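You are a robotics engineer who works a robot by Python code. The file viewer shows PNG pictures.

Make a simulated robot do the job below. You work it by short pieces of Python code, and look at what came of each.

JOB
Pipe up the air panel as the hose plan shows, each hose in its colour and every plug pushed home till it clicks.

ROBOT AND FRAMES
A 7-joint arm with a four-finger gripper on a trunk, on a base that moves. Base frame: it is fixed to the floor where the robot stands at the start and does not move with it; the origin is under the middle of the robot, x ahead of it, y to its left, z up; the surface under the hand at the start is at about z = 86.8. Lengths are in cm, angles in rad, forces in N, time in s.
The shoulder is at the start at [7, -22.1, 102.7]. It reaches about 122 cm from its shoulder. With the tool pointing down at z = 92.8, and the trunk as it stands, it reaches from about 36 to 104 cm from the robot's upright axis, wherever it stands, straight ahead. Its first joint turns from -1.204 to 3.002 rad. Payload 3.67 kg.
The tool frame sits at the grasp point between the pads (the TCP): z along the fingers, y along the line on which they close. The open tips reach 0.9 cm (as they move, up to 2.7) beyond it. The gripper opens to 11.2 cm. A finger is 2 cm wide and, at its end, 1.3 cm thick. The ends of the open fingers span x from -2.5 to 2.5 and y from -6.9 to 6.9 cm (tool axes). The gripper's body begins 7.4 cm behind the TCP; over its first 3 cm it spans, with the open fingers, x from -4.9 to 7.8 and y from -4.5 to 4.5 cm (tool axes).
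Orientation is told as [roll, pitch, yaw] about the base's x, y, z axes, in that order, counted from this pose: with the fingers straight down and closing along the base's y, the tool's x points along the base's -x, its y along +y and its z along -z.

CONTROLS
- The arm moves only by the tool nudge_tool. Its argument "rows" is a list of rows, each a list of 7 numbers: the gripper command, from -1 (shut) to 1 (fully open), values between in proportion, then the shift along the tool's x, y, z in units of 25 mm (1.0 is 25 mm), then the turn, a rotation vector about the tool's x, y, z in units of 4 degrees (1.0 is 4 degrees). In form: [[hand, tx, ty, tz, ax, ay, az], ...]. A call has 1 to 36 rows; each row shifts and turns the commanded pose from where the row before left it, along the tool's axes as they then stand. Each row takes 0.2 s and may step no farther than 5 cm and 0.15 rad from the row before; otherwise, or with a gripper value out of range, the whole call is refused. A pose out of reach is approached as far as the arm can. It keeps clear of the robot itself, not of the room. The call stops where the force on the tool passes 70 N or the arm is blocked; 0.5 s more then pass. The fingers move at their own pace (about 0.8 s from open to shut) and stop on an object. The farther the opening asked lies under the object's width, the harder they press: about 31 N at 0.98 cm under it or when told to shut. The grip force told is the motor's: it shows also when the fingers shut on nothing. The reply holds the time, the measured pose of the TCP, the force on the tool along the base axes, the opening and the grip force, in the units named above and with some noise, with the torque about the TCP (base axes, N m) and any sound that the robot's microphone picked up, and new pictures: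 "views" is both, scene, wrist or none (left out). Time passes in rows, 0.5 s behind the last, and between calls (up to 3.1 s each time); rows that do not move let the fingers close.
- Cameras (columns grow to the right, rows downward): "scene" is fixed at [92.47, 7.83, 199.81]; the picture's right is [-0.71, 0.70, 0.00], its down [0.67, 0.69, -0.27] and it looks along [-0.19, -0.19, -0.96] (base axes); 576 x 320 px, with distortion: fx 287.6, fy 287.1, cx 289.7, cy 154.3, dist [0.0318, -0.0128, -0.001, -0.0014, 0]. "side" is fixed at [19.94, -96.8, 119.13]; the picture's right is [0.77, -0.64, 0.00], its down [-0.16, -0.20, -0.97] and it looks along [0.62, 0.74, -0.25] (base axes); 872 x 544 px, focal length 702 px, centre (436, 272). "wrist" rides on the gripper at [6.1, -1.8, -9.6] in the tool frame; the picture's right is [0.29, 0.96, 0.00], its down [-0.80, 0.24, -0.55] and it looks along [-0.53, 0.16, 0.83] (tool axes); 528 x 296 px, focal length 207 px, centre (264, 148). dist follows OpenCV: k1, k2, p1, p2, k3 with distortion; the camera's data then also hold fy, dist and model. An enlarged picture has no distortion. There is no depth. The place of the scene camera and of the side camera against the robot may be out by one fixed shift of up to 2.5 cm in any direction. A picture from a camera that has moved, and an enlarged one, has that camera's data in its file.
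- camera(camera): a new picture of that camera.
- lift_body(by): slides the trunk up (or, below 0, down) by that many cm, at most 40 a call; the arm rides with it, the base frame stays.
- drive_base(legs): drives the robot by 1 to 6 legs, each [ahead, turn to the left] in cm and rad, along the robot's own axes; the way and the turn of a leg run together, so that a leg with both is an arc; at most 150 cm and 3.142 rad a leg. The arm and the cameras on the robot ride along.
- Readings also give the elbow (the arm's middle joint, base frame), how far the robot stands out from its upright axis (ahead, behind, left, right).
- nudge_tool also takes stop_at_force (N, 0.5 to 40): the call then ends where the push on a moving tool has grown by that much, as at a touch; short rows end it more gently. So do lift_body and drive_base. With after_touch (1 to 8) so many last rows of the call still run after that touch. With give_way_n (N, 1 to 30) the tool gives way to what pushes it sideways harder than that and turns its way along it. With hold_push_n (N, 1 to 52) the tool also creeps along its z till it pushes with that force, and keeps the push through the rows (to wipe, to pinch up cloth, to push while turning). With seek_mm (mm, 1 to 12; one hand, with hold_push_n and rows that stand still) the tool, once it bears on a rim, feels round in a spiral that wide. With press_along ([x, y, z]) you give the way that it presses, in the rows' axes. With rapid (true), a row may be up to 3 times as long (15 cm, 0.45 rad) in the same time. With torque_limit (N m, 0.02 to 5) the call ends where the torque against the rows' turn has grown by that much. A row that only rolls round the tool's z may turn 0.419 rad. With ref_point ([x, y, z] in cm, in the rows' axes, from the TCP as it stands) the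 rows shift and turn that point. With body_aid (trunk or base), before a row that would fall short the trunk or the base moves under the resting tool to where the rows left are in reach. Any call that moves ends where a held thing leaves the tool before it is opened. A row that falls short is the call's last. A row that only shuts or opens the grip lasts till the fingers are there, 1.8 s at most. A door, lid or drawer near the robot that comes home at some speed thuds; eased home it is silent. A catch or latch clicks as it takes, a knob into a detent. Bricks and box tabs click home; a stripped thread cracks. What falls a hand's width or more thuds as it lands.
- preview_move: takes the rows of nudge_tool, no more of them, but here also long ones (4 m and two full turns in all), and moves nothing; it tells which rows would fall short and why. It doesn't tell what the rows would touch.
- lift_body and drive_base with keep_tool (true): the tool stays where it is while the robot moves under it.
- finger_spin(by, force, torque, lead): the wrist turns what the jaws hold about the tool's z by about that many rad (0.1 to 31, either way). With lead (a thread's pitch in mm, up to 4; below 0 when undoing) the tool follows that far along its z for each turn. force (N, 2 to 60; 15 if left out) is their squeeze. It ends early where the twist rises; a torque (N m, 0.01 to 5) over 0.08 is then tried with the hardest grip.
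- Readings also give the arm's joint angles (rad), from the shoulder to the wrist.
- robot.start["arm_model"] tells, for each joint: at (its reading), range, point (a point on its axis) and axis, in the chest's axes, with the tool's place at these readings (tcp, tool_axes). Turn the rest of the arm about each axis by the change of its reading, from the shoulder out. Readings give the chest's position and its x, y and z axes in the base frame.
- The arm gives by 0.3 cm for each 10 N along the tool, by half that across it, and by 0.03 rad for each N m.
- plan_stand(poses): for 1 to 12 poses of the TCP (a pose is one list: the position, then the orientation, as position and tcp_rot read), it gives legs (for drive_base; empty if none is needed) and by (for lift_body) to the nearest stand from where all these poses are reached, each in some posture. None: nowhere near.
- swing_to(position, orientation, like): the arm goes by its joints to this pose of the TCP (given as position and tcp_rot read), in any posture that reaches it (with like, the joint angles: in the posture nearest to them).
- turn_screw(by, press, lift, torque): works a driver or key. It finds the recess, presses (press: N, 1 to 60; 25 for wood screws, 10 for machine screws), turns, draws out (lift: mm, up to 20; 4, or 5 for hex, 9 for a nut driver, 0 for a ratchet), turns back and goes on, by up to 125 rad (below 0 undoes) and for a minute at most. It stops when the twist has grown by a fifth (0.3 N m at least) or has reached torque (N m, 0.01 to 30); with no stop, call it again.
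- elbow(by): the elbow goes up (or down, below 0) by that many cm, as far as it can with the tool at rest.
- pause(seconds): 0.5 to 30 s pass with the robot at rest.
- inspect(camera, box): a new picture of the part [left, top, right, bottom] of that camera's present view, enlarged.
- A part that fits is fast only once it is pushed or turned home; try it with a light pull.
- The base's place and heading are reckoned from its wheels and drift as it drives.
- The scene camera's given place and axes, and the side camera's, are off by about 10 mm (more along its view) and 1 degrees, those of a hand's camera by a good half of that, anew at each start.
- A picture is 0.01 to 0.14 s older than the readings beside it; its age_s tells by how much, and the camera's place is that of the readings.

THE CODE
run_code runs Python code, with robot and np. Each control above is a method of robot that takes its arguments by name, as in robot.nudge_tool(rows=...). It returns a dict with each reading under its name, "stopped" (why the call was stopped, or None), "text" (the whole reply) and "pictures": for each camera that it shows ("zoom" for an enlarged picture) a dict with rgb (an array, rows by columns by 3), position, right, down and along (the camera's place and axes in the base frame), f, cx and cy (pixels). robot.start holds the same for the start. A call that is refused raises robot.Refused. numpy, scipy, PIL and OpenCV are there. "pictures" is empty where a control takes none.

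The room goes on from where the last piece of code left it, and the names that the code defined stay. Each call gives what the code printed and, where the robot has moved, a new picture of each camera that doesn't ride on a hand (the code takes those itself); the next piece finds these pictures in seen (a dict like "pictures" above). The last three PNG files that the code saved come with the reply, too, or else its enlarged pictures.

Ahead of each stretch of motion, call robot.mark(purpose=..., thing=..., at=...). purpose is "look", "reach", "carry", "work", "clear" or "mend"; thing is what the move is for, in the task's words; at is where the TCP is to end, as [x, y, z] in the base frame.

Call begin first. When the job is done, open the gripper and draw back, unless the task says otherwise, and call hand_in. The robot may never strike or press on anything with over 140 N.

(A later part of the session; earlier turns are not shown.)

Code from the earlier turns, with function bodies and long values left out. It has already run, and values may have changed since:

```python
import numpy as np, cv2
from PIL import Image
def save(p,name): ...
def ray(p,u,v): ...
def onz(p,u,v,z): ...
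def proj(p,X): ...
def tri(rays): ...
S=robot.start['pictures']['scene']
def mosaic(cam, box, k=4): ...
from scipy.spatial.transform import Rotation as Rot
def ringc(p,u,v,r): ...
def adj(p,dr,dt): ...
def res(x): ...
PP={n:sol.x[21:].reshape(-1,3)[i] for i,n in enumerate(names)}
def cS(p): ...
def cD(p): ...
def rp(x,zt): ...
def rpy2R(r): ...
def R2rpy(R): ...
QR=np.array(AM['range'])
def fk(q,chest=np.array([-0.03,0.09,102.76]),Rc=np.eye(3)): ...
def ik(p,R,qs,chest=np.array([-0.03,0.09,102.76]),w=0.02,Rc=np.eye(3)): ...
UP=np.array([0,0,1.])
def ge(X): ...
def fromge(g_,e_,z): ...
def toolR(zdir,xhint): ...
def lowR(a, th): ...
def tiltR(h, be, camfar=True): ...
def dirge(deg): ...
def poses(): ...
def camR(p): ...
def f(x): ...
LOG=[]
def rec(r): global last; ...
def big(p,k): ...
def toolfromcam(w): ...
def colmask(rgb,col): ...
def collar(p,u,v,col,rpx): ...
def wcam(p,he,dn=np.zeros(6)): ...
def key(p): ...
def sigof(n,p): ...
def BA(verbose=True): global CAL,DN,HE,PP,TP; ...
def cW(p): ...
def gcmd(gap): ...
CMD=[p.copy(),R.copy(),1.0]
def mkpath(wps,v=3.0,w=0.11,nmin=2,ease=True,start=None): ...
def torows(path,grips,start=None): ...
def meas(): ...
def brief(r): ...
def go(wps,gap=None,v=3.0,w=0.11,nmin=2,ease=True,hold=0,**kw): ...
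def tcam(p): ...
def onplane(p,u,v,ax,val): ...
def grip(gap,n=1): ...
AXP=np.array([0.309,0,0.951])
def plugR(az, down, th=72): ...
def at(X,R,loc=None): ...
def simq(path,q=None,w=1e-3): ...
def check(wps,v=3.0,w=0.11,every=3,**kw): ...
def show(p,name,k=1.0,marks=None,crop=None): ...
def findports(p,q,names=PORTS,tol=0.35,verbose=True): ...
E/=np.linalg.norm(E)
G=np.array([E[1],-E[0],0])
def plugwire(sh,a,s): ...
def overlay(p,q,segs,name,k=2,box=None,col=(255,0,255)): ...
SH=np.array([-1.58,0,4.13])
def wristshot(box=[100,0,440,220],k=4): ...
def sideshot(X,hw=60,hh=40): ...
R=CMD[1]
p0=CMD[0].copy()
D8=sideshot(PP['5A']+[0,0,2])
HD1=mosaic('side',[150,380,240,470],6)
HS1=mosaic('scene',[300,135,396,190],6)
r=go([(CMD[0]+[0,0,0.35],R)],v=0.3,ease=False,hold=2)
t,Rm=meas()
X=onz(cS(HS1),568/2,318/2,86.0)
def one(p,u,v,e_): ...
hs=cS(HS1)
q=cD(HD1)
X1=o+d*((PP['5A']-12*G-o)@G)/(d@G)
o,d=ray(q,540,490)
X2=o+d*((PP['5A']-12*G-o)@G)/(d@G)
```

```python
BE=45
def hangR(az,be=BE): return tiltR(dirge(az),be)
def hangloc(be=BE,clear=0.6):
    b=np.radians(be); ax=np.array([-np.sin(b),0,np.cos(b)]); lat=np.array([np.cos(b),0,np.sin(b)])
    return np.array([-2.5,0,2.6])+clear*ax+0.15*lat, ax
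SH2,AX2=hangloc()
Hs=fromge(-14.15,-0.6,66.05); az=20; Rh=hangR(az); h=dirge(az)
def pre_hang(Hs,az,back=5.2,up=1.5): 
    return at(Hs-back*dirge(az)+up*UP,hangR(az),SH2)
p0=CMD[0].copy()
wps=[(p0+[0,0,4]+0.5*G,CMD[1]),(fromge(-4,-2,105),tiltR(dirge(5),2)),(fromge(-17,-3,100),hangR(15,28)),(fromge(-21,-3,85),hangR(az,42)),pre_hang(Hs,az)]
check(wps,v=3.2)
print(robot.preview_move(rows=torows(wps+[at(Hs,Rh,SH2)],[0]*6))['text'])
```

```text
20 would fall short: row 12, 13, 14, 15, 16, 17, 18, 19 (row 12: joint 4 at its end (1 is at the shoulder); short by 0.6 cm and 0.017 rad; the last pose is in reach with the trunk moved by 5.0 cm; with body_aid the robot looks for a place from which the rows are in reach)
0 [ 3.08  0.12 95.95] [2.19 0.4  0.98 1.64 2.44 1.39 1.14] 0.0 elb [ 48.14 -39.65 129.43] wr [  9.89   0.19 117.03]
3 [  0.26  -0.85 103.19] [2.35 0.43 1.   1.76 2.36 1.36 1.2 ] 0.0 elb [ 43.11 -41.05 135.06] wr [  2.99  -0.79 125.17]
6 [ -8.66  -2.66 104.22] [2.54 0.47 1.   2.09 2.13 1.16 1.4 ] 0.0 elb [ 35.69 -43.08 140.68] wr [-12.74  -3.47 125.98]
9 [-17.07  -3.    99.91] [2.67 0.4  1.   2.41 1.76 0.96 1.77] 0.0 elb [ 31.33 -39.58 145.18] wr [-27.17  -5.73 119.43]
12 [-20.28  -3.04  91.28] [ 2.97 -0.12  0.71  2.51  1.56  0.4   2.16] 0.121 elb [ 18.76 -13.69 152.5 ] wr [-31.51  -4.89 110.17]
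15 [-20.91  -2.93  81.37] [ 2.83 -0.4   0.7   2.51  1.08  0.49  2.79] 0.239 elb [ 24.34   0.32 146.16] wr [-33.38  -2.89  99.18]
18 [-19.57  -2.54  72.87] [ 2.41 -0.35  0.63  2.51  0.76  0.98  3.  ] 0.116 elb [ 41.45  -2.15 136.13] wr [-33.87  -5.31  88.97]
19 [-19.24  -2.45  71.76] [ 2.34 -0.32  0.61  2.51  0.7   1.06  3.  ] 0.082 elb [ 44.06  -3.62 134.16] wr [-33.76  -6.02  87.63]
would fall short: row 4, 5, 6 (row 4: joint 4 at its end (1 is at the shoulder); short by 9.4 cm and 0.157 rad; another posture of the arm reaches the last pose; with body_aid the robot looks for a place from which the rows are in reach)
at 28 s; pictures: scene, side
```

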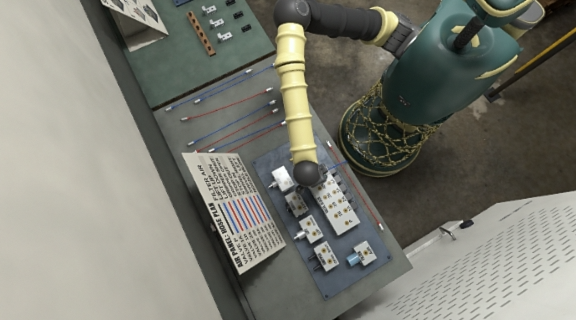

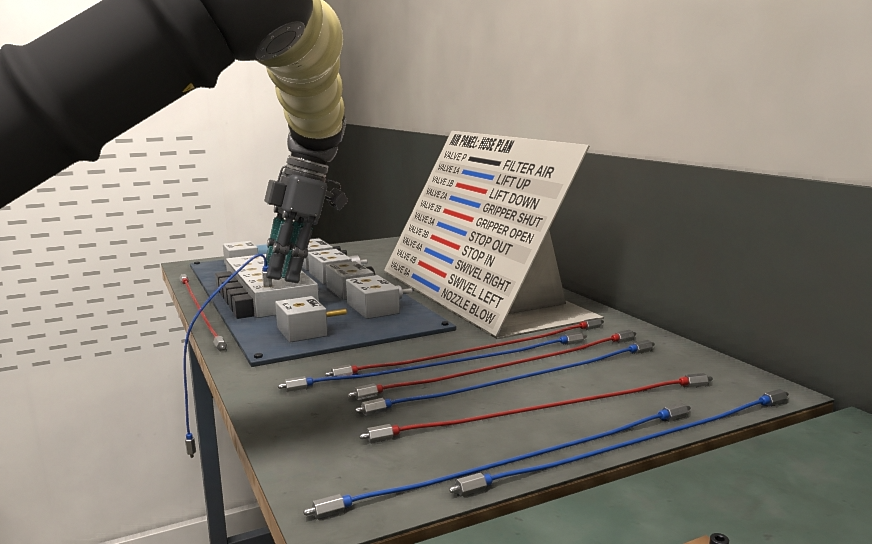

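```python
def simseq(segs,dz,start,q,every=4):
    ch=np.array(last['chest position'])+[0,0,dz]; st=start
    for name,wps in segs:
        path=mkpath(wps,3.2,0.12,start=st); mm=np.ones(7)*9; me=0
        for i,(p_,R_) in enumerate(path):
            q,er=ik(p_,R_,q,ch,w=1e-3); mm=np.minimum(mm,np.minimum(q-QR[:,0],QR[:,1]-q)); me=max(me,er)
        pts=fk(q,ch)[2]; print(name,len(path),q,'margin',mm.min().round(2),mm.argmin()+1,'err',round(me,3),'elb',pts[3]); st=path[-1]
    return q,st
def downpath(Hs,az):
    e_=ge(Hs)[1]
    return [(fromge(-17,e_+1,101),hangR(az,12)),(fromge(-21,e_+1,86),hangR(az,28)),pre_hang(Hs,az)]
for dz in (12,20):
  for az in (0,15):
    print('dz',dz,'az',az)
    st=(CMD[0]+[0,0,dz],CMD[1]); Rh=hangR(az)
    segs=[('down',downpath(Hs,az)),('grasp',[at(Hs,Rh,SH2)]),('up',[at(fromge(-18,-1,78),hangR(az,40),SH2),at(fromge(-18,-6,93),hangR(az+20,35),SH2),at(fromge(-8,-12,97),hangR(60),SH2),at(PP['BLOW']+[0,0,2],hangR(90),SH2)]),
      ('pick',[at(fromge(0,-20,103),hangR(70),SH2),at(fromge(24,-52,97),plugR(0,10)),at(fromge(32,-55,86.7),plugR(0,0))])]
    simseq(segs,dz,st,np.array(last['joint angles']))
```

```text
dz 12 az 0
down 18 [ 1.88 -0.23  0.64  2.31  0.85  1.42  3.  ] margin 0.0 7 err 0.0 elb [ 55.74  -8.09 126.84]
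grasp 2 [ 1.88 -0.19  0.58  2.24  0.79  1.34  2.94] margin 0.03 7 err 0.0 elb [ 56.32 -10.59 127.14]
up 22 [ 2.24  0.93  0.71  2.12 -0.79 -0.44  2.35] margin 0.0 4 err 0.248 elb [ 34.62 -62.51 132.73]
pick 23 [ 2.31  0.65 -0.2   1.85 -0.36  0.88  3.  ] margin 0.0 1 err 0.025 elb [ 39.7  -54.24 139.47]
dz 12 az 15
down 18 [ 1.87 -0.17  0.56  2.38  0.56  1.42  2.88] margin 0.06 4 err 0.0 elb [ 56.7  -11.65 126.57]
grasp 2 [ 1.88 -0.13  0.53  2.29  0.53  1.31  2.83] margin 0.14 7 err 0.0 elb [ 56.9  -13.43 127.15]
up 20 [ 2.24  0.93  0.71  2.12 -0.79 -0.44  2.35] margin 0.0 4 err 0.236 elb [ 34.62 -62.49 132.75]
pick 23 [ 2.31  0.65 -0.2   1.85 -0.36  0.88  3.  ] margin 0.0 1 err 0.025 elb [ 39.7  -54.24 139.47]
dz 20 az 0
down 19 [ 1.7  -0.23  0.56  2.19  0.75  1.47  3.  ] margin 0.0 7 err 0.0 elb [ 57.23  -8.25 125.86]
grasp 2 [ 1.71 -0.19  0.51  2.12  0.7   1.37  2.95] margin 0.03 7 err 0.0 elb [ 57.76 -10.53 126.49]
up 22 [ 2.04  0.95  0.78  2.11 -0.96 -0.39  2.4 ] margin 0.0 4 err 0.257 elb [ 36.99 -63.08 134.76]
pick 23 [ 2.14  0.68 -0.12  1.78 -0.38  0.95  3.  ] margin 0.0 7 err 0.0 elb [ 42.84 -55.35 140.9 ]
dz 20 az 15
down 19 [ 1.7  -0.17  0.49  2.26  0.47  1.46  2.88] margin 0.1 4 err 0.0 elb [ 58.11 -11.84 125.58]
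grasp 2 [ 1.71 -0.14  0.47  2.17  0.45  1.34  2.83] margin 0.15 7 err 0.0 elb [ 58.33 -13.34 126.48]
up 20 [ 2.04  0.95  0.77  2.11 -0.96 -0.39  2.4 ] margin 0.0 4 err 0.236 elb [ 37.   -63.06 134.8 ]
pick 23 [ 2.14  0.68 -0.12  1.78 -0.38  0.95  3.  ] margin 0.0 7 err 0.0 elb [ 42.84 -55.35 140.9 ]
at 28 s; pictures: none, as the robot has not moved
```

```python
def jac(q,ch):
    p_,R_,pts,axs=fk(q,ch); return p_,R_,np.vstack([np.cross(axs,p_-pts).T/100,axs.T])
def step(q,p1,R1,ch,Wt=np.ones(7),lim=True):
    q=q.copy()
    for it in range(30):
        p_,R_,J=jac(q,ch); er=np.r_[(p1-p_)/100,Rot.from_matrix(R1@R_.T).as_rotvec()]
        if np.linalg.norm(er)<2e-5: break
        Wi=np.array(Wt,float)
        for _ in range(3):
            dq=Wi*(J.T@np.linalg.solve(J@np.diag(Wi)@J.T+1e-5*np.eye(6),er)); bad=((q+dq<QR[:,0]+.02)&(dq<0))|((q+dq>QR[:,1]-.02)&(dq>0))
            if not bad.any(): break
            Wi[bad]=0
        s_=min(1,0.15/np.abs(dq).max()); q=np.clip(q+dq*s_,QR[:,0],QR[:,1])
    return q,np.linalg.norm(er[:3])*100+np.linalg.norm(er[3:])*10
qa=np.array(LOG[4]['joint angles']); ch=np.array(LOG[4]['chest position']); st=fk(qa,ch)[:2]
wps=[at(fromge(12,-49,117),plugR(5,48)),at(fromge(0,-47.5,121),plugR(5,64)),at(fromge(-8,-36,119),plugR(5,78)),at(fromge(-8,-15,110),plugR(3,88)),at(fromge(-6,-2,102),plugR(0,90))]
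q=qa.copy()
for p_,R_ in mkpath(wps,2.5,start=st): q,er=step(q,p_,R_,ch)
print(q,LOG[5]['joint angles'])
for i in range(5):
    qa=np.array(LOG[i]['joint angles']); qb=np.array(LOG[i+1]['joint angles']); st=fk(qa,ch)[:2]; q=qa.copy()
    for p_,R_ in mkpath([fk(qb,ch)[:2]],1.0,0.03,start=st): q,er=step(q,p_,R_,ch)
    print(i,q-qb)
print('pole foot',onz(cS(S),497,97,0),'cabinet',onz(cS(S),410,256,0))
def simseq(segs,dz,start,q,dx=0):
    ch=np.array(last['chest position'])+[dx,0,dz]; st=start
    for name,wps in segs:
        path=mkpath(wps,3.2,0.12,start=st); mm=np.ones(7)*9; me=0; mj=0; m6=9
        for i,(p_,R_) in enumerate(path):
            qn,er=step(q,p_,R_,ch); mj=max(mj,np.abs(qn-q).max()); q=qn; mm=np.minimum(mm,np.minimum(q-QR[:,0],QR[:,1]-q)); me=max(me,er); m6=min(m6,abs(q[5]))
        pts=fk(q,ch)[2]; print(' ',name,len(path),q,'margin',mm.min().round(2),'j',mm.argmin()+1,'err',round(me,2),'maxstep',round(mj,2),'min6',round(m6,2),'elb',pts[3].round(0)); st=path[-1]
    return q,st
for dz in (0,20,34):
  for az in (0,20):
    print('dz',dz,'az',az)
    st=(CMD[0]+[0,0,dz],CMD[1]); Rh=hangR(az)
    segs=[('down',downpath(Hs,az)),('grasp',[at(Hs,Rh,SH2)]),('up',[at(fromge(-17,-1,78),hangR(az,35),SH2),at(fromge(-16,-3,93),hangR(az,25),SH2),at(fromge(-5,-9,97),hangR(az+15,35),SH2),at(PP['BLOW']+[0,0,2],hangR(45),SH2)]),
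      ('pick',[at(fromge(2,-18,103),hangR(25),SH2),at(fromge(24,-52,97),plugR(0,10)),at(fromge(32,-55,86.7),plugR(0,0))])]
    simseq(segs,dz,st,np.array(last['joint angles']))
```

```text
[2.4  0.42 0.94 1.74 2.59 1.42 1.16] [2.337, 0.464, 1.038, 1.749, 2.52, 1.466, 1.216]
0 [-0.  0.  0.  0.  0.  0. -0.]
1 [-0.  0.  0.  0.  0.  0. -0.]
2 [ 0. -0. -0.  0. -0. -0.  0.]
3 [-0.02  0.01  0.03  0.   -0.01  0.01 -0.  ]
4 [-0.01  0.    0.01  0.   -0.01  0.01  0.01]
pole foot [-92.26  40.41   0.  ] cabinet [43.81 70.75  0.  ]
dz 0 az 0
  down 18 [ 2.19 -0.21  0.77  2.43  1.03  1.28  2.96] margin 0.04 j 7 err 0.0 maxstep 0.31 min6 0.68 elb [ 49.  -9. 130.]
  grasp 2 [ 2.18 -0.17  0.68  2.37  0.95  1.21  2.9 ] margin 0.07 j 7 err 0.0 maxstep 0.05 min6 1.21 elb [ 51. -11. 129.]
  up 20 [2.55 0.84 0.69 2.33 1.24 0.59 1.1 ] margin 0.08 j 4 err 0.0 maxstep 0.14 min6 0.59 elb [ 30. -59. 131.]
  pick 23 [2.45 1.35 0.44 1.91 0.2  0.66 1.67] margin 0.03 j 1 err 0.0 maxstep 0.16 min6 0.62 elb [ 18. -73. 110.]
dz 0 az 20
  down 18 [ 2.27 -0.28  0.6   2.48  0.62  1.11  2.97] margin 0.03 j 2 err 3.46 maxstep 0.84 min6 0.23 elb [ 47.  -6. 132.]
  grasp 2 [ 2.27 -0.24  0.53  2.44  0.56  1.06  2.95] margin 0.03 j 7 err 0.86 maxstep 0.04 min6 1.06 elb [ 47.  -8. 132.]
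  up 17 [2.74 0.61 0.42 2.33 1.1  0.32 1.36] margin 0.02 j 4 err 0.31 maxstep 0.63 min6 0.26 elb [ 27. -51. 141.]
  pick 23 [2.45 1.35 0.44 1.91 0.2  0.66 1.67] margin 0.02 j 1 err 0.0 maxstep 0.17 min6 0.32 elb [ 18. -73. 110.]
dz 20 az 0
  down 19 [ 1.69 -0.21  0.57  2.19  0.74  1.49  2.98] margin 0.02 j 7 err 0.0 maxstep 0.24 min6 0.6 elb [ 58.  -9. 125.]
  grasp 2 [ 1.7  -0.17  0.53  2.12  0.69  1.39  2.93] margin 0.05 j 7 err 0.0 maxstep 0.05 min6 1.39 elb [ 58. -12. 126.]
  up 20 [2.25 0.7  0.5  2.34 0.36 0.57 1.81] margin 0.08 j 7 err 0.0 maxstep 0.12 min6 0.57 elb [ 41. -54. 146.]
  pick 23 [ 1.98  1.2   0.48  1.78 -0.32  0.75  2.29] margin 0.08 j 4 err 0.0 maxstep 0.16 min6 0.59 elb [ 27. -70. 128.]
dz 20 az 20
  down 19 [ 1.72 -0.18  0.44  2.28  0.39  1.42  2.87] margin 0.09 j 4 err 0.0 maxstep 0.23 min6 0.68 elb [ 58. -11. 127.]
  grasp 2 [ 1.73 -0.16  0.43  2.19  0.37  1.31  2.83] margin 0.15 j 7 err 0.0 maxstep 0.06 min6 1.31 elb [ 58. -12. 127.]
  up 17 [2.32 0.59 0.4  2.34 0.2  0.54 2.04] margin 0.06 j 4 err 0.0 maxstep 0.17 min6 0.53 elb [ 42. -50. 150.]
  pick 23 [ 2.05  1.14  0.37  1.78 -0.34  0.77  2.38] margin 0.08 j 4 err 0.0 maxstep 0.16 min6 0.55 elb [ 29. -69. 130.]
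dz 34 az 0
  down 22 [ 1.43 -0.23  0.44  1.94  0.61  1.46  2.98] margin 0.03 j 7 err 0.0 maxstep 0.22 min6 0.55 elb [ 56.  -9. 126.]
  grasp 2 [ 1.45 -0.19  0.42  1.87  0.58  1.37  2.93] margin 0.05 j 7 err 0.0 maxstep 0.05 min6 1.37 elb [ 57. -11. 127.]
  up 20 [ 2.02  0.52  0.38  2.23 -0.11  0.68  2.25] margin 0.07 j 7 err 0.0 maxstep 0.15 min6 0.68 elb [ 50. -47. 153.]
  pick 23 [ 1.73  0.96  0.38  1.59 -0.49  0.91  2.71] margin 0.13 j 4 err 0.0 maxstep 0.12 min6 0.7 elb [ 38. -64. 138.]
dz 34 az 20
  down 23 [ 1.44 -0.14  0.37  2.02  0.26  1.42  2.82] margin 0.19 j 7 err 0.0 maxstep 0.19 min6 0.62 elb [ 57. -13. 126.]
  grasp 2 [ 1.45 -0.13  0.36  1.93  0.26  1.31  2.79] margin 0.2 j 7 err 0.0 maxstep 0.06 min6 1.31 elb [ 58. -14. 127.]
  up 17 [ 2.03  0.51  0.36  2.23 -0.13  0.68  2.28] margin 0.14 j 4 err 0.0 maxstep 0.17 min6 0.68 elb [ 50. -46. 154.]
  pick 23 [ 1.73  0.95  0.37  1.59 -0.48  0.91  2.72] margin 0.13 j 4 err 0.0 maxstep 0.12 min6 0.7 elb [ 38. -64. 138.]
at 28 s; pictures: none, as the robot has not moved
```

```python
robot.mark(purpose='clear',thing='blue hose, plug in VALVE 5A',at=(CMD[0]+[0,0,20]).tolist())
r=grip(2.8)
r=rec(robot.lift_body(by=20)); brief(r); print(r['chest position'],r['trunk travel left (down, up)'])
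m=meas(); print(m[0]-CMD[0]); CMD[0]=CMD[0]+[0,0,20]
az=20; Rh=hangR(az)
wps=[(fromge(-16,0,102),hangR(az,12)),(fromge(-21,0,86),hangR(az,28)),pre_hang(Hs,az)]
check(wps,v=3.2)
```

```text
{'stopped': None, 'time_s': 29.9, 'ft_force': [0.8, -0.5, -0.1], 'wrist_torque': [-0.02, 0.01, 0.02], 'finger_gap': 2.72, 'gripper_force': 0.0, 'joint angles': [2.187, 0.401, 0.974, 1.658, 2.426, 1.363, 1.15], 'elbow': [48.23, -39.61, 128.99]}
    mean force: [-0.35, -0.06, 0.07] | joints allow a turn about the tool's z of: [2.094, -4.538]
{'stopped': None, 'time_s': 32.9, 'ft_force': [-0.1, -0.6, -0.4], 'wrist_torque': [0.04, 0.0, 0.02], 'finger_gap': 2.72, 'gripper_force': 0.0, 'joint angles': [2.187, 0.401, 0.974, 1.658, 2.426, 1.363, 1.148], 'elbow': [48.06, -39.61, 148.93]}
[-0.07, -0.03, 122.37] [-67.2, 16.8]
[ 0.02 -0.02 19.64]
19 every row is in reach
0 [  1.54   0.08 114.35] [2.2  0.41 0.97 1.69 2.41 1.34 1.16] 0.0 elb [ 47.77 -39.9  149.46] wr [  7.82   0.15 135.59]
3 [ -7.11   0.03 110.41] [2.28 0.41 0.95 2.   2.21 1.1  1.29] 0.0 elb [ 45.37 -39.94 152.75] wr [ -5.04  -0.13 132.47]
6 [-14.2    0.   104.51] [2.35 0.31 0.88 2.24 1.87 0.85 1.56] 0.0 elb [ 44.54 -35.25 156.  ] wr [-16.82  -1.07 126.48]
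9 [-18.48  -0.    96.98] [2.27 0.18 0.84 2.39 1.34 0.82 2.06] 0.0 elb [ 47.92 -28.65 153.91] wr [-24.79  -2.31 118.09]
12 [-20.95  -0.    87.37] [2.03 0.07 0.78 2.42 0.88 1.06 2.45] 0.0 elb [ 54.7  -23.14 143.2 ] wr [-30.29  -3.41 107.16]
15 [-20.57  -0.93  78.13] [ 1.8  -0.02  0.64  2.37  0.54  1.32  2.65] 0.0 elb [ 58.14 -18.83 131.46] wr [-33.23  -5.54  95.72]
18 [-19.24  -2.45  71.76] [ 1.66 -0.06  0.51  2.28  0.35  1.47  2.74] 0.0 elb [ 58.8  -17.24 123.7 ] wr [-33.96  -7.82  87.42]
at 33 s; pictures: scene, side
```

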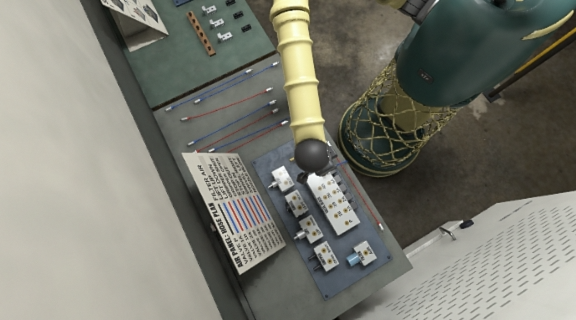

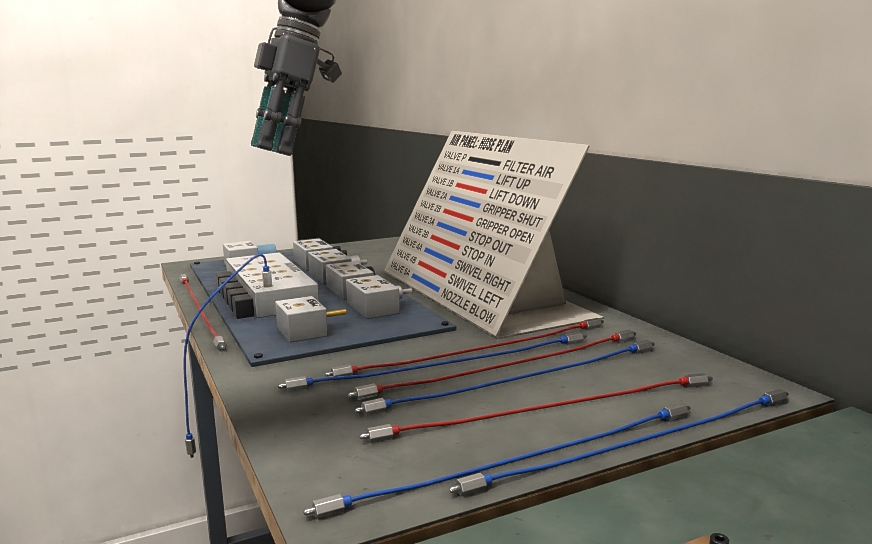

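```python
CMD[0]=m[0].copy()
ZTAB=86.05; ZB=PP['5A'][2]
def boxpts(x,y,z,n=(3,3,3)): return np.array([[a,b,c,0] for a in np.linspace(*x,n[0]) for b in np.linspace(*y,n[1]) for c in np.linspace(*z,n[2])])
def handpts(gap):
    h=gap/2; parts={}
    parts['finger']=np.vstack([boxpts(x,(s*h,s*(h+1.35)),(-2,2.66),(3,2,5)) for x in((-2.5,-.5),(.5,2.5)) for s in(1,-1)])
    parts['knuckle']=np.vstack([boxpts((-2.7,2.7),(s*h,s*(h+1.85)),(-3.4,-1.8),(6,2,2)) for s in(1,-1)]+[boxpts((-2.5,2.5),(s*(h+2)/2,s*((h+1.8)+3.8)/2),(-5.6,-5),(6,2,1)) for s in(1,-1)])
    parts['body']=boxpts((-2.95,2.95),(-4.3,4.3),(-14,-7.6),(5,7,5))
    parts['box']=boxpts((-4.9,-2.9),(-2.2,2.2),(-13.6,-8.8),(2,4,4))
    parts['cam']=np.array([[7.25,-2.25,-10.5,2.2],[5,-1.5,-11.5,1]])
    parts['wrist']=np.array([[0,0,-15.5,3.7],[0,0,-18.5,4.2],[0,0,-22.15,5.0]])
    return parts
ENV={'table':((-12,48.4),(-59.6,40.5),(82.4,ZTAB)),'plate':((-6.95,22.6),(-19.8,39.7),(86,86.8)),'vb':((-2.5,7.5),(-2.4,22.2),(86,ZB)),'sol':((-5.2,-2.5),(-1.5,17.4),(86,90.2)),
 'nozzle':((-.8,4.5),(-15.2,-8.8),(86,ZB)),'filter':((-.8,8.7),(28.8,35.8),(86,ZB)),'act':((12.2,17.5),(-11,31),(86,ZB)),'wall':((51,60),(-200,200),(0,200)),'bench2':((-12,48),(-160,-62.5),(80,86.3))}
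SEATED=['5A']
def sdbox(P,b):
    lo=np.array([k[0] for k in b]);hi=np.array([k[1] for k in b]); d=np.maximum(lo-P,P-hi); return np.linalg.norm(np.maximum(d,0),axis=1)+np.minimum(d.max(1),0)
def geN(X): return np.c_[(X-PP['5A'])@G,(X-PP['5A'])@E,X[:,2]]
def sdsign(P):
    # slanted board (26,86)-(40.5,111.3), e -25.8..16, and its foot
    a=np.array([26,86.1]);b=np.array([40.6,111.3]); Q=P[:,[0,2]]; t=np.clip((Q-a)@(b-a)/((b-a)@(b-a)),0,1); d1=np.linalg.norm(Q-a-np.outer(t,b-a),axis=1)-.3
    de=np.maximum(np.maximum(-25.8-P[:,1],P[:,1]-16),0)
    return np.minimum(np.minimum(np.hypot(np.maximum(d1,0),de),sdbox(P,((26,44.8),(-26,16),(86,86.35)))),sdbox(P,((35,44.8),(-17,8),(86,104))))
def clearance(path,gap,skip=(),qs=None,thr=2.0):
    hp=handpts(gap); res={}
    for i,(p_,R_) in enumerate(path):
        parts={k:(geN(v[:,:3]@R_.T+p_),v[:,3]) for k,v in hp.items()}
        if qs is not None:
            pts=fk(qs[i],np.array(last['chest position']))[2]; parts['arm']=(geN(np.vstack([np.linspace(pts[5],pts[3],12),np.linspace(pts[3],pts[1],8)])),np.r_[np.full(12,4.8),np.full(8,6.5)])
        for k,(P,rad) in parts.items():
            ds={n:sdbox(P,b) for n,b in ENV.items()}; ds['sign']=sdsign(P)
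            for n in SEATED:
                if n in skip: continue
                c=ge(PP[n]); dr=np.hypot(P[:,0]-c[0],P[:,1]-c[1])-.75; dz=P[:,2]-(ZB+3.2); ds['plug'+n]=np.hypot(np.maximum(dr,0),np.maximum(dz,0))+np.minimum(np.maximum(dr,dz),0)
            for n,d in ds.items():
                v=(d-rad).min()
                if v<thr and v<res.get((k,n),(9,))[0]: res[(k,n)]=(round(float(v),2),i)
    return res
def plan(wps,gap,v=3.2,w=0.12,skip=(),thr=2.0,start=None,q=None,pv=True):
    path=mkpath(wps,v,w,start=start); q=np.array(last['joint angles']) if q is None else q; ch=np.array(last['chest position']); qs=[]; me=0; mj=0
    for p_,R_ in path:
        qn,er=step(q,p_,R_,ch); mj=max(mj,np.abs(qn-q).max()); q=qn; qs.append(q); me=max(me,er)
    qs=np.array(qs); mm=np.minimum(qs-QR[:,0],QR[:,1]-qs).min(0)
    print(len(path),'rows; end q',q,'margin',mm.min().round(2),'j',mm.argmin()+1,'err',round(me,2),'step',round(mj,2),'min|q6|',np.abs(qs[:,5]).min().round(2),'elb',fk(q,ch)[2][3].round(0))
    print('   near:',clearance(path,gap,skip,qs,thr))
    if pv and start is None: print('   ',robot.preview_move(rows=torows(path[:36],[CMD[2]]*36))['text'])
    return path[-1],q
st,q=plan(wps,4.6,thr=4)
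plan([at(Hs,Rh,SH2)],4.6,start=st,q=q,thr=5)
```

```text
19 rows; end q [ 1.71 -0.16  0.45  2.28  0.38  1.43  2.85] margin 0.09 j 4 err 0.0 step 0.22 min|q6| 0.7 elb [ 58. -12. 126.]
   near: {}
    every row is in reach
2 rows; end q [ 1.73 -0.14  0.44  2.19  0.37  1.31  2.81] margin 0.17 j 7 err 0.0 step 0.06 min|q6| 1.31 elb [ 58. -13. 127.]
   near: {('cam', 'table'): (3.09, 1)}
at 33 s; pictures: scene, side
```

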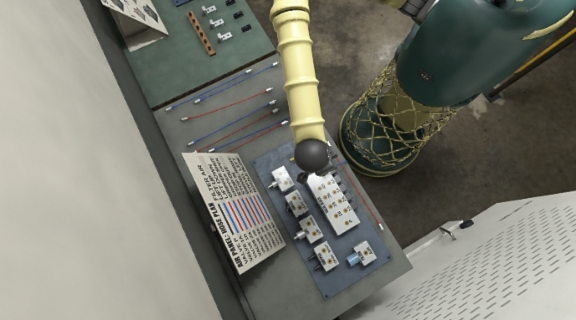

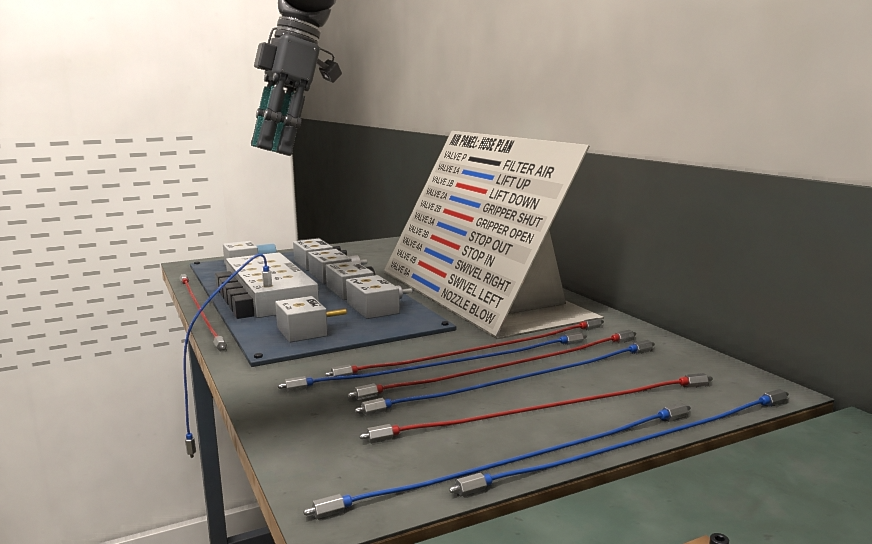

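```python
robot.mark(purpose='reach',thing='blue hose, hanging second plug',at=at(Hs,Rh,SH2)[0].tolist())
r=go(wps,gap=4.6,v=3.2,w=0.12)
WF9=wristshot([120,0,440,230]); save(WF9,'a.png')
D9=sideshot(Hs+[0,0,4],70,60); save(D9,'b.png')
```

```text
{'stopped': None, 'time_s': 37.5, 'ft_force': [0.0, -0.3, 1.1], 'wrist_torque': [0.0, -0.02, 0.02], 'finger_gap': 4.53, 'gripper_force': 0.0, 'joint angles': [1.606, 0.023, 0.559, 2.276, 0.314, 1.511, 2.637], 'elbow': [59.13, -21.44, 121.14]}
    joints allow a turn about the tool's z of: [2.618, -6.109]
    rows 19 at [-19.04  -2.53  71.68] err [ 0.18 -0.12 -0.07] [-0.0028, -0.0082, 0.0006] reading-cam [ 0.2   0.08 -0.07]
at 38 s; pictures: scene, side, a.png, b.png
```

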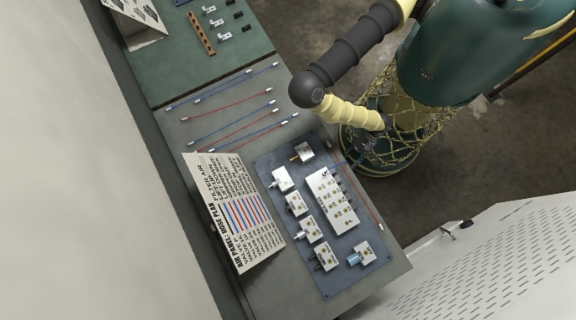

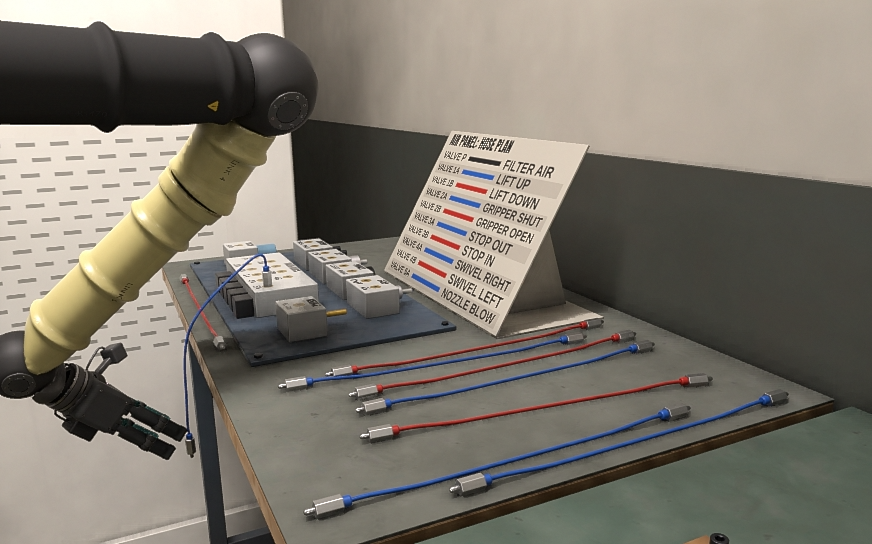

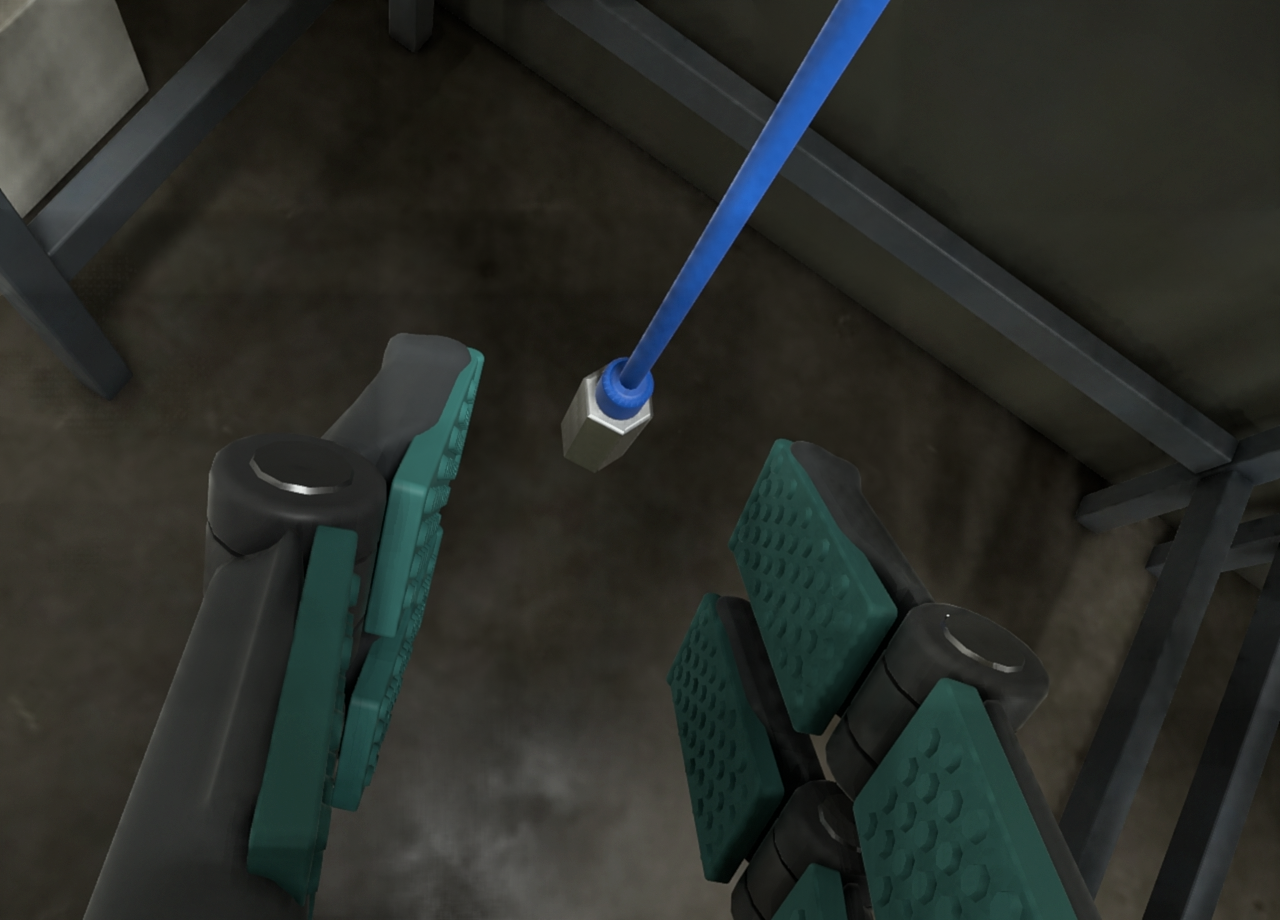

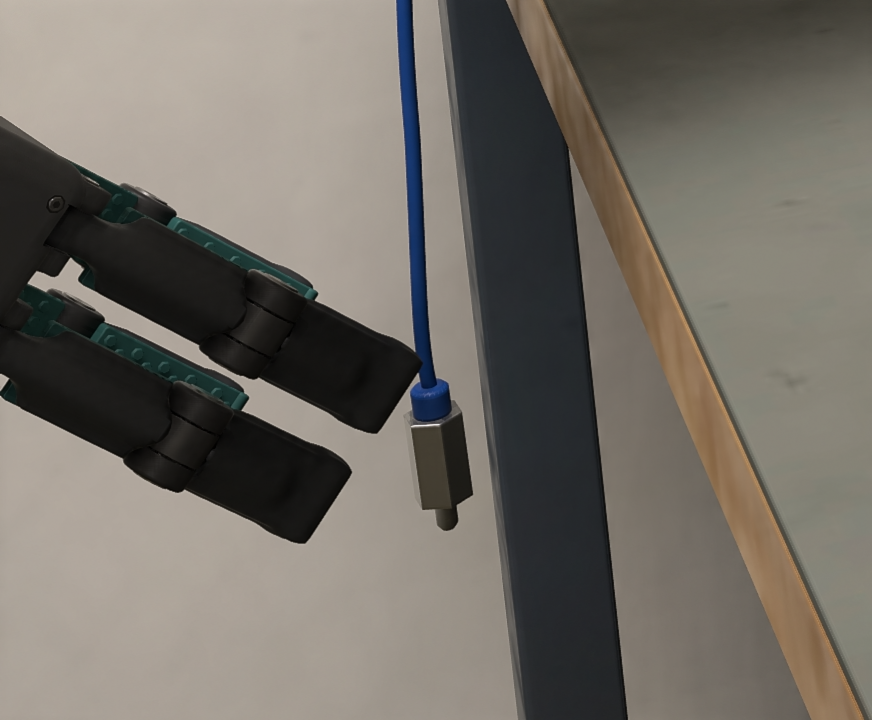

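```python
t,Rm=toolfromcam(WF9)
print('screw pred',proj(cD(D9),t+Rm@[TP[0],TP[1],TP[2]]),'seen (56.5,204.5)')
X,er=tri([ray(cW(WF9),630,383),ray(cD(D9),429,386)]); print(ge(X),er)
Hs=X-3.12*UP
a_=overlay(WF9,cW(WF9),plugwire(Hs,-UP,G),None,3); b_=overlay(D9,cD(D9),plugwire(Hs,-UP,G),None,3)
def side_by(ims,name):
    h=max(i.shape[0] for i in ims); Image.fromarray(np.hstack([np.pad(i,((0,h-i.shape[0]),(0,4),(0,0))) for i in ims])).save(name)
side_by([a_,b_],'a.png')
```

```text
screw pred [ 48.45 210.18] seen (56.5,204.5)
[-14.15  -1.14  69.48] [0.1175224198794215, 0.11752241987943411]
at 38 s; pictures: a.png
```

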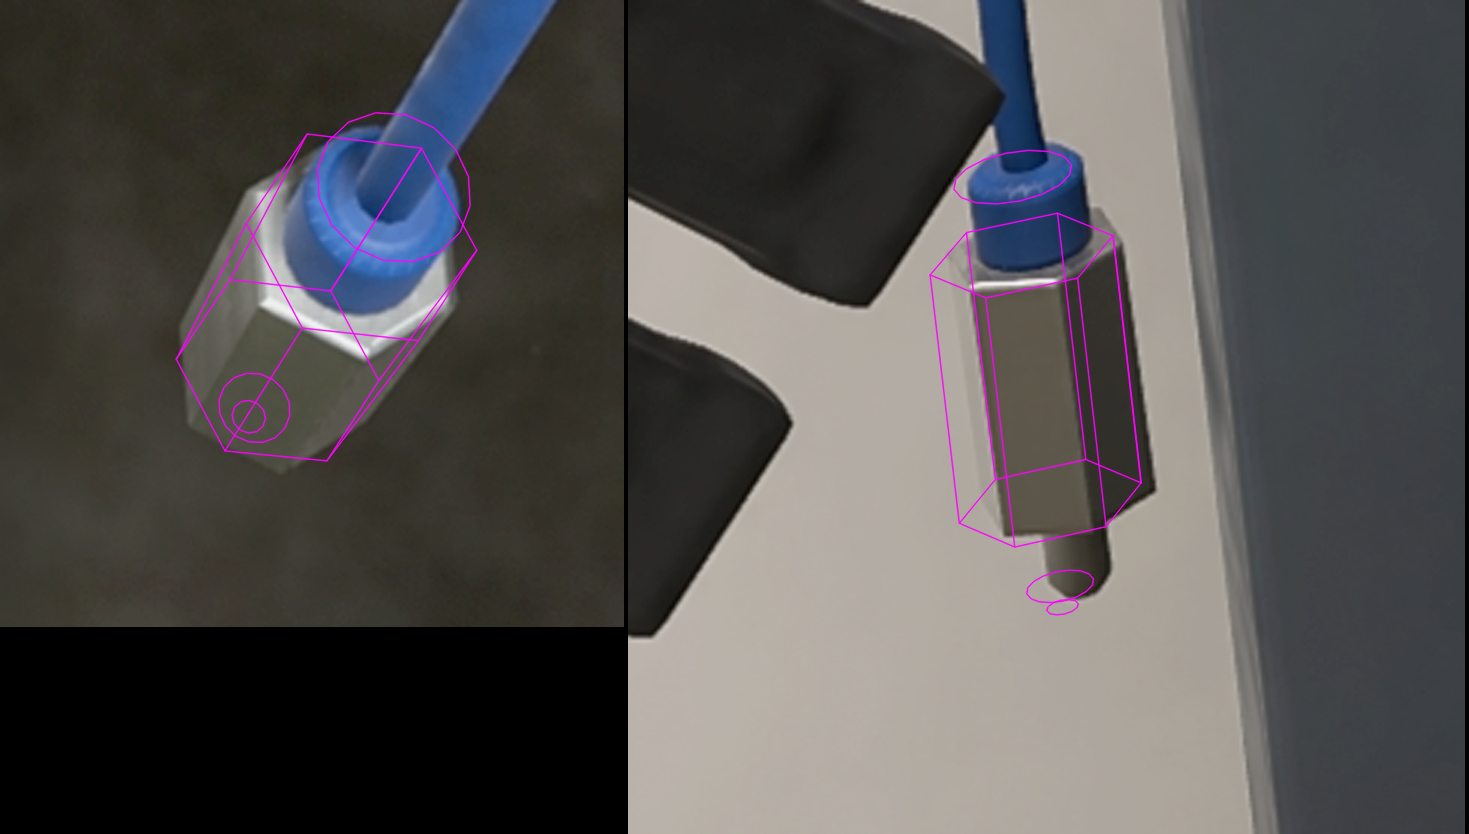

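```python
X,er=tri([ray(cW(WF9),629.5,383.5),ray(cD(D9),429-8,386+5.7)]); print(ge(X),er)
Hs=X-3.12*UP
R9=toolfromcam(WF9)
def rel(X,Rw,loc,shot):
    """commanded pose that puts tool point loc on X (as seen in that shot) with true orientation Rw"""
    t,Rm=toolfromcam(shot); pt=np.array(X)-Rw@loc
    return CMD[0]+(pt-t), Rw@Rm.T@CMD[1]
tg=rel(Hs,Rh,SH2,WF9); print(tg[0]-CMD[0])
r=go([tg],gap=3.4,v=1.6)
WF10=wristshot([160,40,400,230]); D10=sideshot(Hs+[0,0,4],70,60)
t,Rm=toolfromcam(WF10)
a_=overlay(WF10,cW(WF10),plugwire(t+Rm@SH2,Rm@AX2,Rm[:,1]),None,3); b_=overlay(D10,cD(D10),plugwire(t+Rm@SH2,Rm@AX2,Rm[:,1]),None,3); side_by([a_,b_],'a.png')
save(D10,'b.png'); print('screw pred',proj(cD(D10),t+Rm@[TP[0],TP[1],TP[2]]))
```

```text
[-14.27  -1.16  69.44] [0.0073915182356934445, 0.007391518235701166]
[ 4.74  0.15 -1.16]
{'stopped': None, 'time_s': 39.0, 'ft_force': [-0.9, -0.7, 0.0], 'wrist_torque': [-0.02, -0.01, -0.01], 'finger_gap': 3.36, 'gripper_force': 0.1, 'joint angles': [1.63, 0.052, 0.552, 2.197, 0.305, 1.396, 2.604], 'elbow': [59.08, -22.75, 122.58]}
    joints allow a turn about the tool's z of: [2.443, -6.109]
    rows 6 at [-14.28  -1.31  70.5 ] err [ 0.35 -0.24 -0.1 ] [0.0003, -0.0134, 0.0001] reading-cam [0.01 0.02 0.13]
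screw pred [274.85 195.17]
at 39 s; pictures: scene, side, a.png, b.png
```

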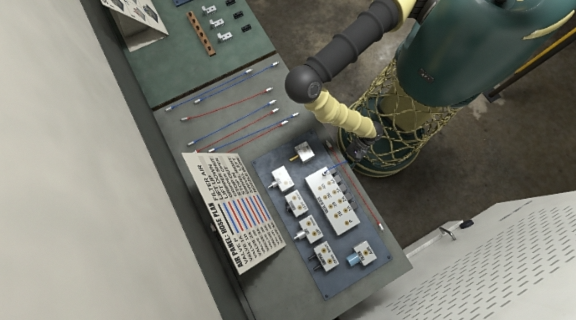

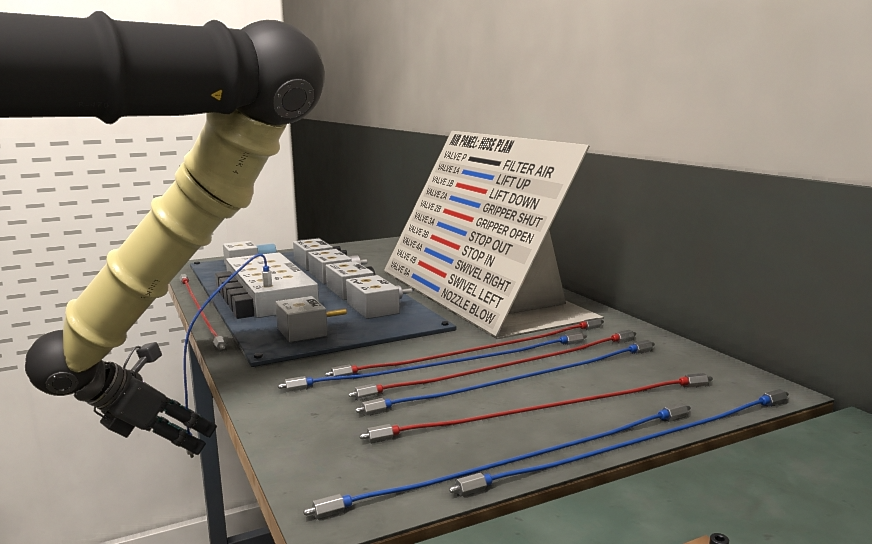

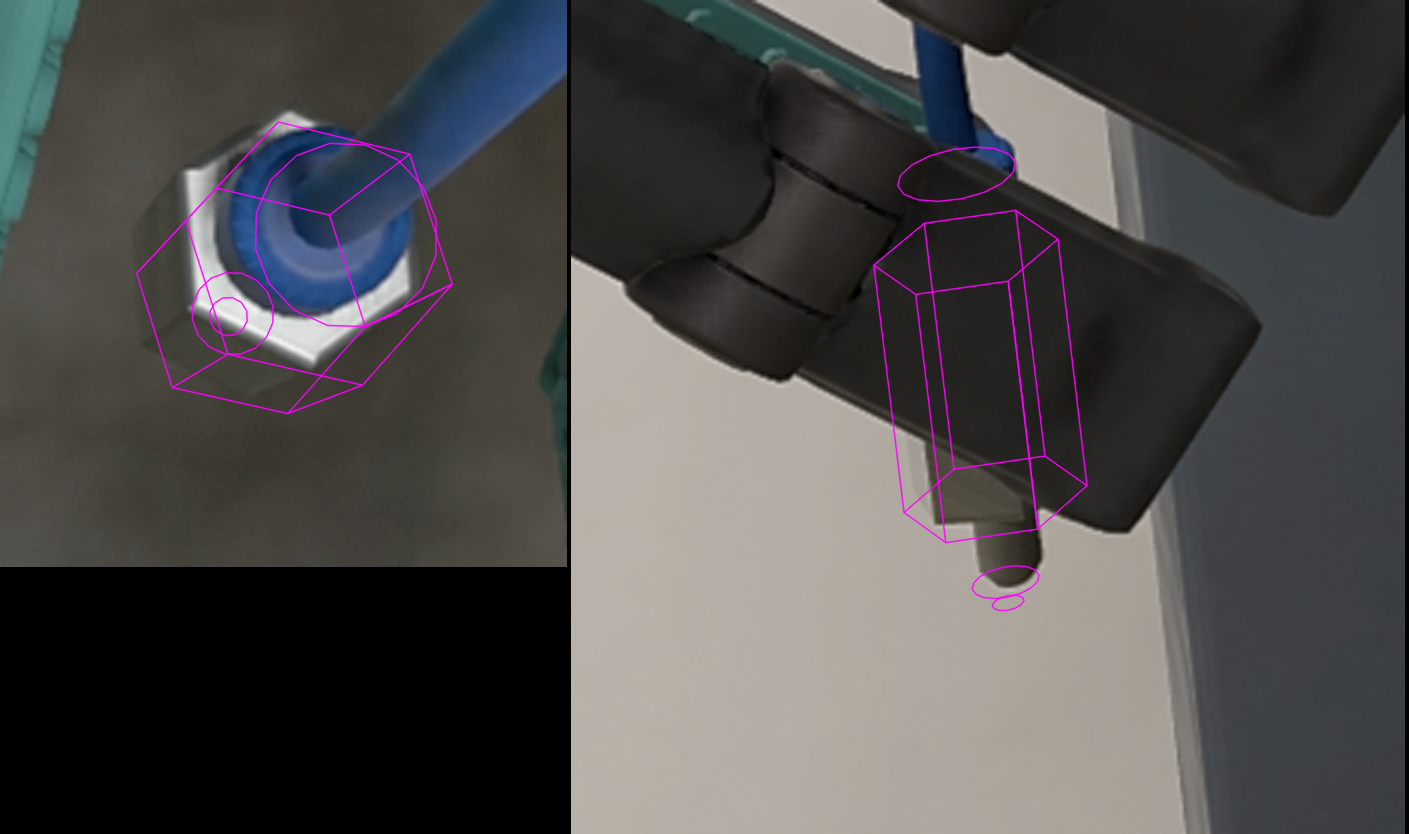

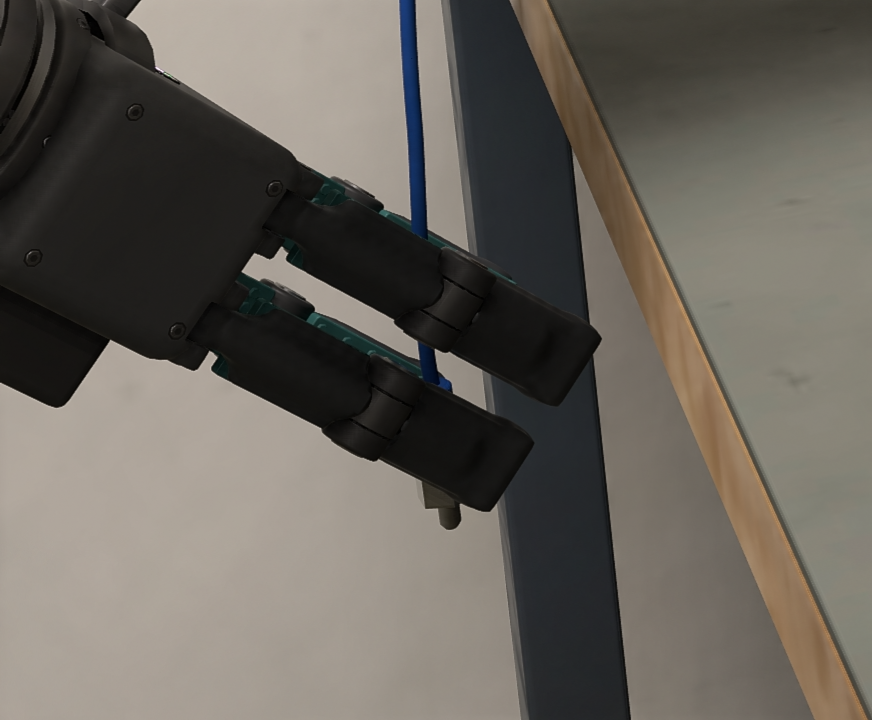

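```python
r=grip(0)
WF11=wristshot([180,80,360,220],6); D11=sideshot(Hs+[0,0,4],70,60)
t,Rm=toolfromcam(WF11)
a_=overlay(WF11,cW(WF11),plugwire(t+Rm@SH2,Rm@AX2,Rm[:,1]),None,2); b_=overlay(D11,cD(D11),plugwire(t+Rm@SH2,Rm@AX2,Rm[:,1]),None,3); side_by([a_,b_],'a.png')
save(WF11,'b.png'); print('screw pred',proj(cD(D11),t+Rm@[TP[0],TP[1],TP[2]]))
```

```text
{'stopped': None, 'time_s': 39.8, 'ft_force': [-0.9, -0.5, -0.7], 'wrist_torque': [-0.02, 0.01, 0.01], 'finger_gap': 1.35, 'gripper_force': 30.6, 'joint angles': [1.63, 0.052, 0.552, 2.197, 0.305, 1.395, 2.604], 'elbow': [59.19, -22.95, 122.48]}
    mean force: [0.24, -0.11, -0.01] | joints allow a turn about the tool's z of: [2.443, -6.109]
screw pred [277.06 195.34]
at 40 s; pictures: scene, side, a.png, b.png
```

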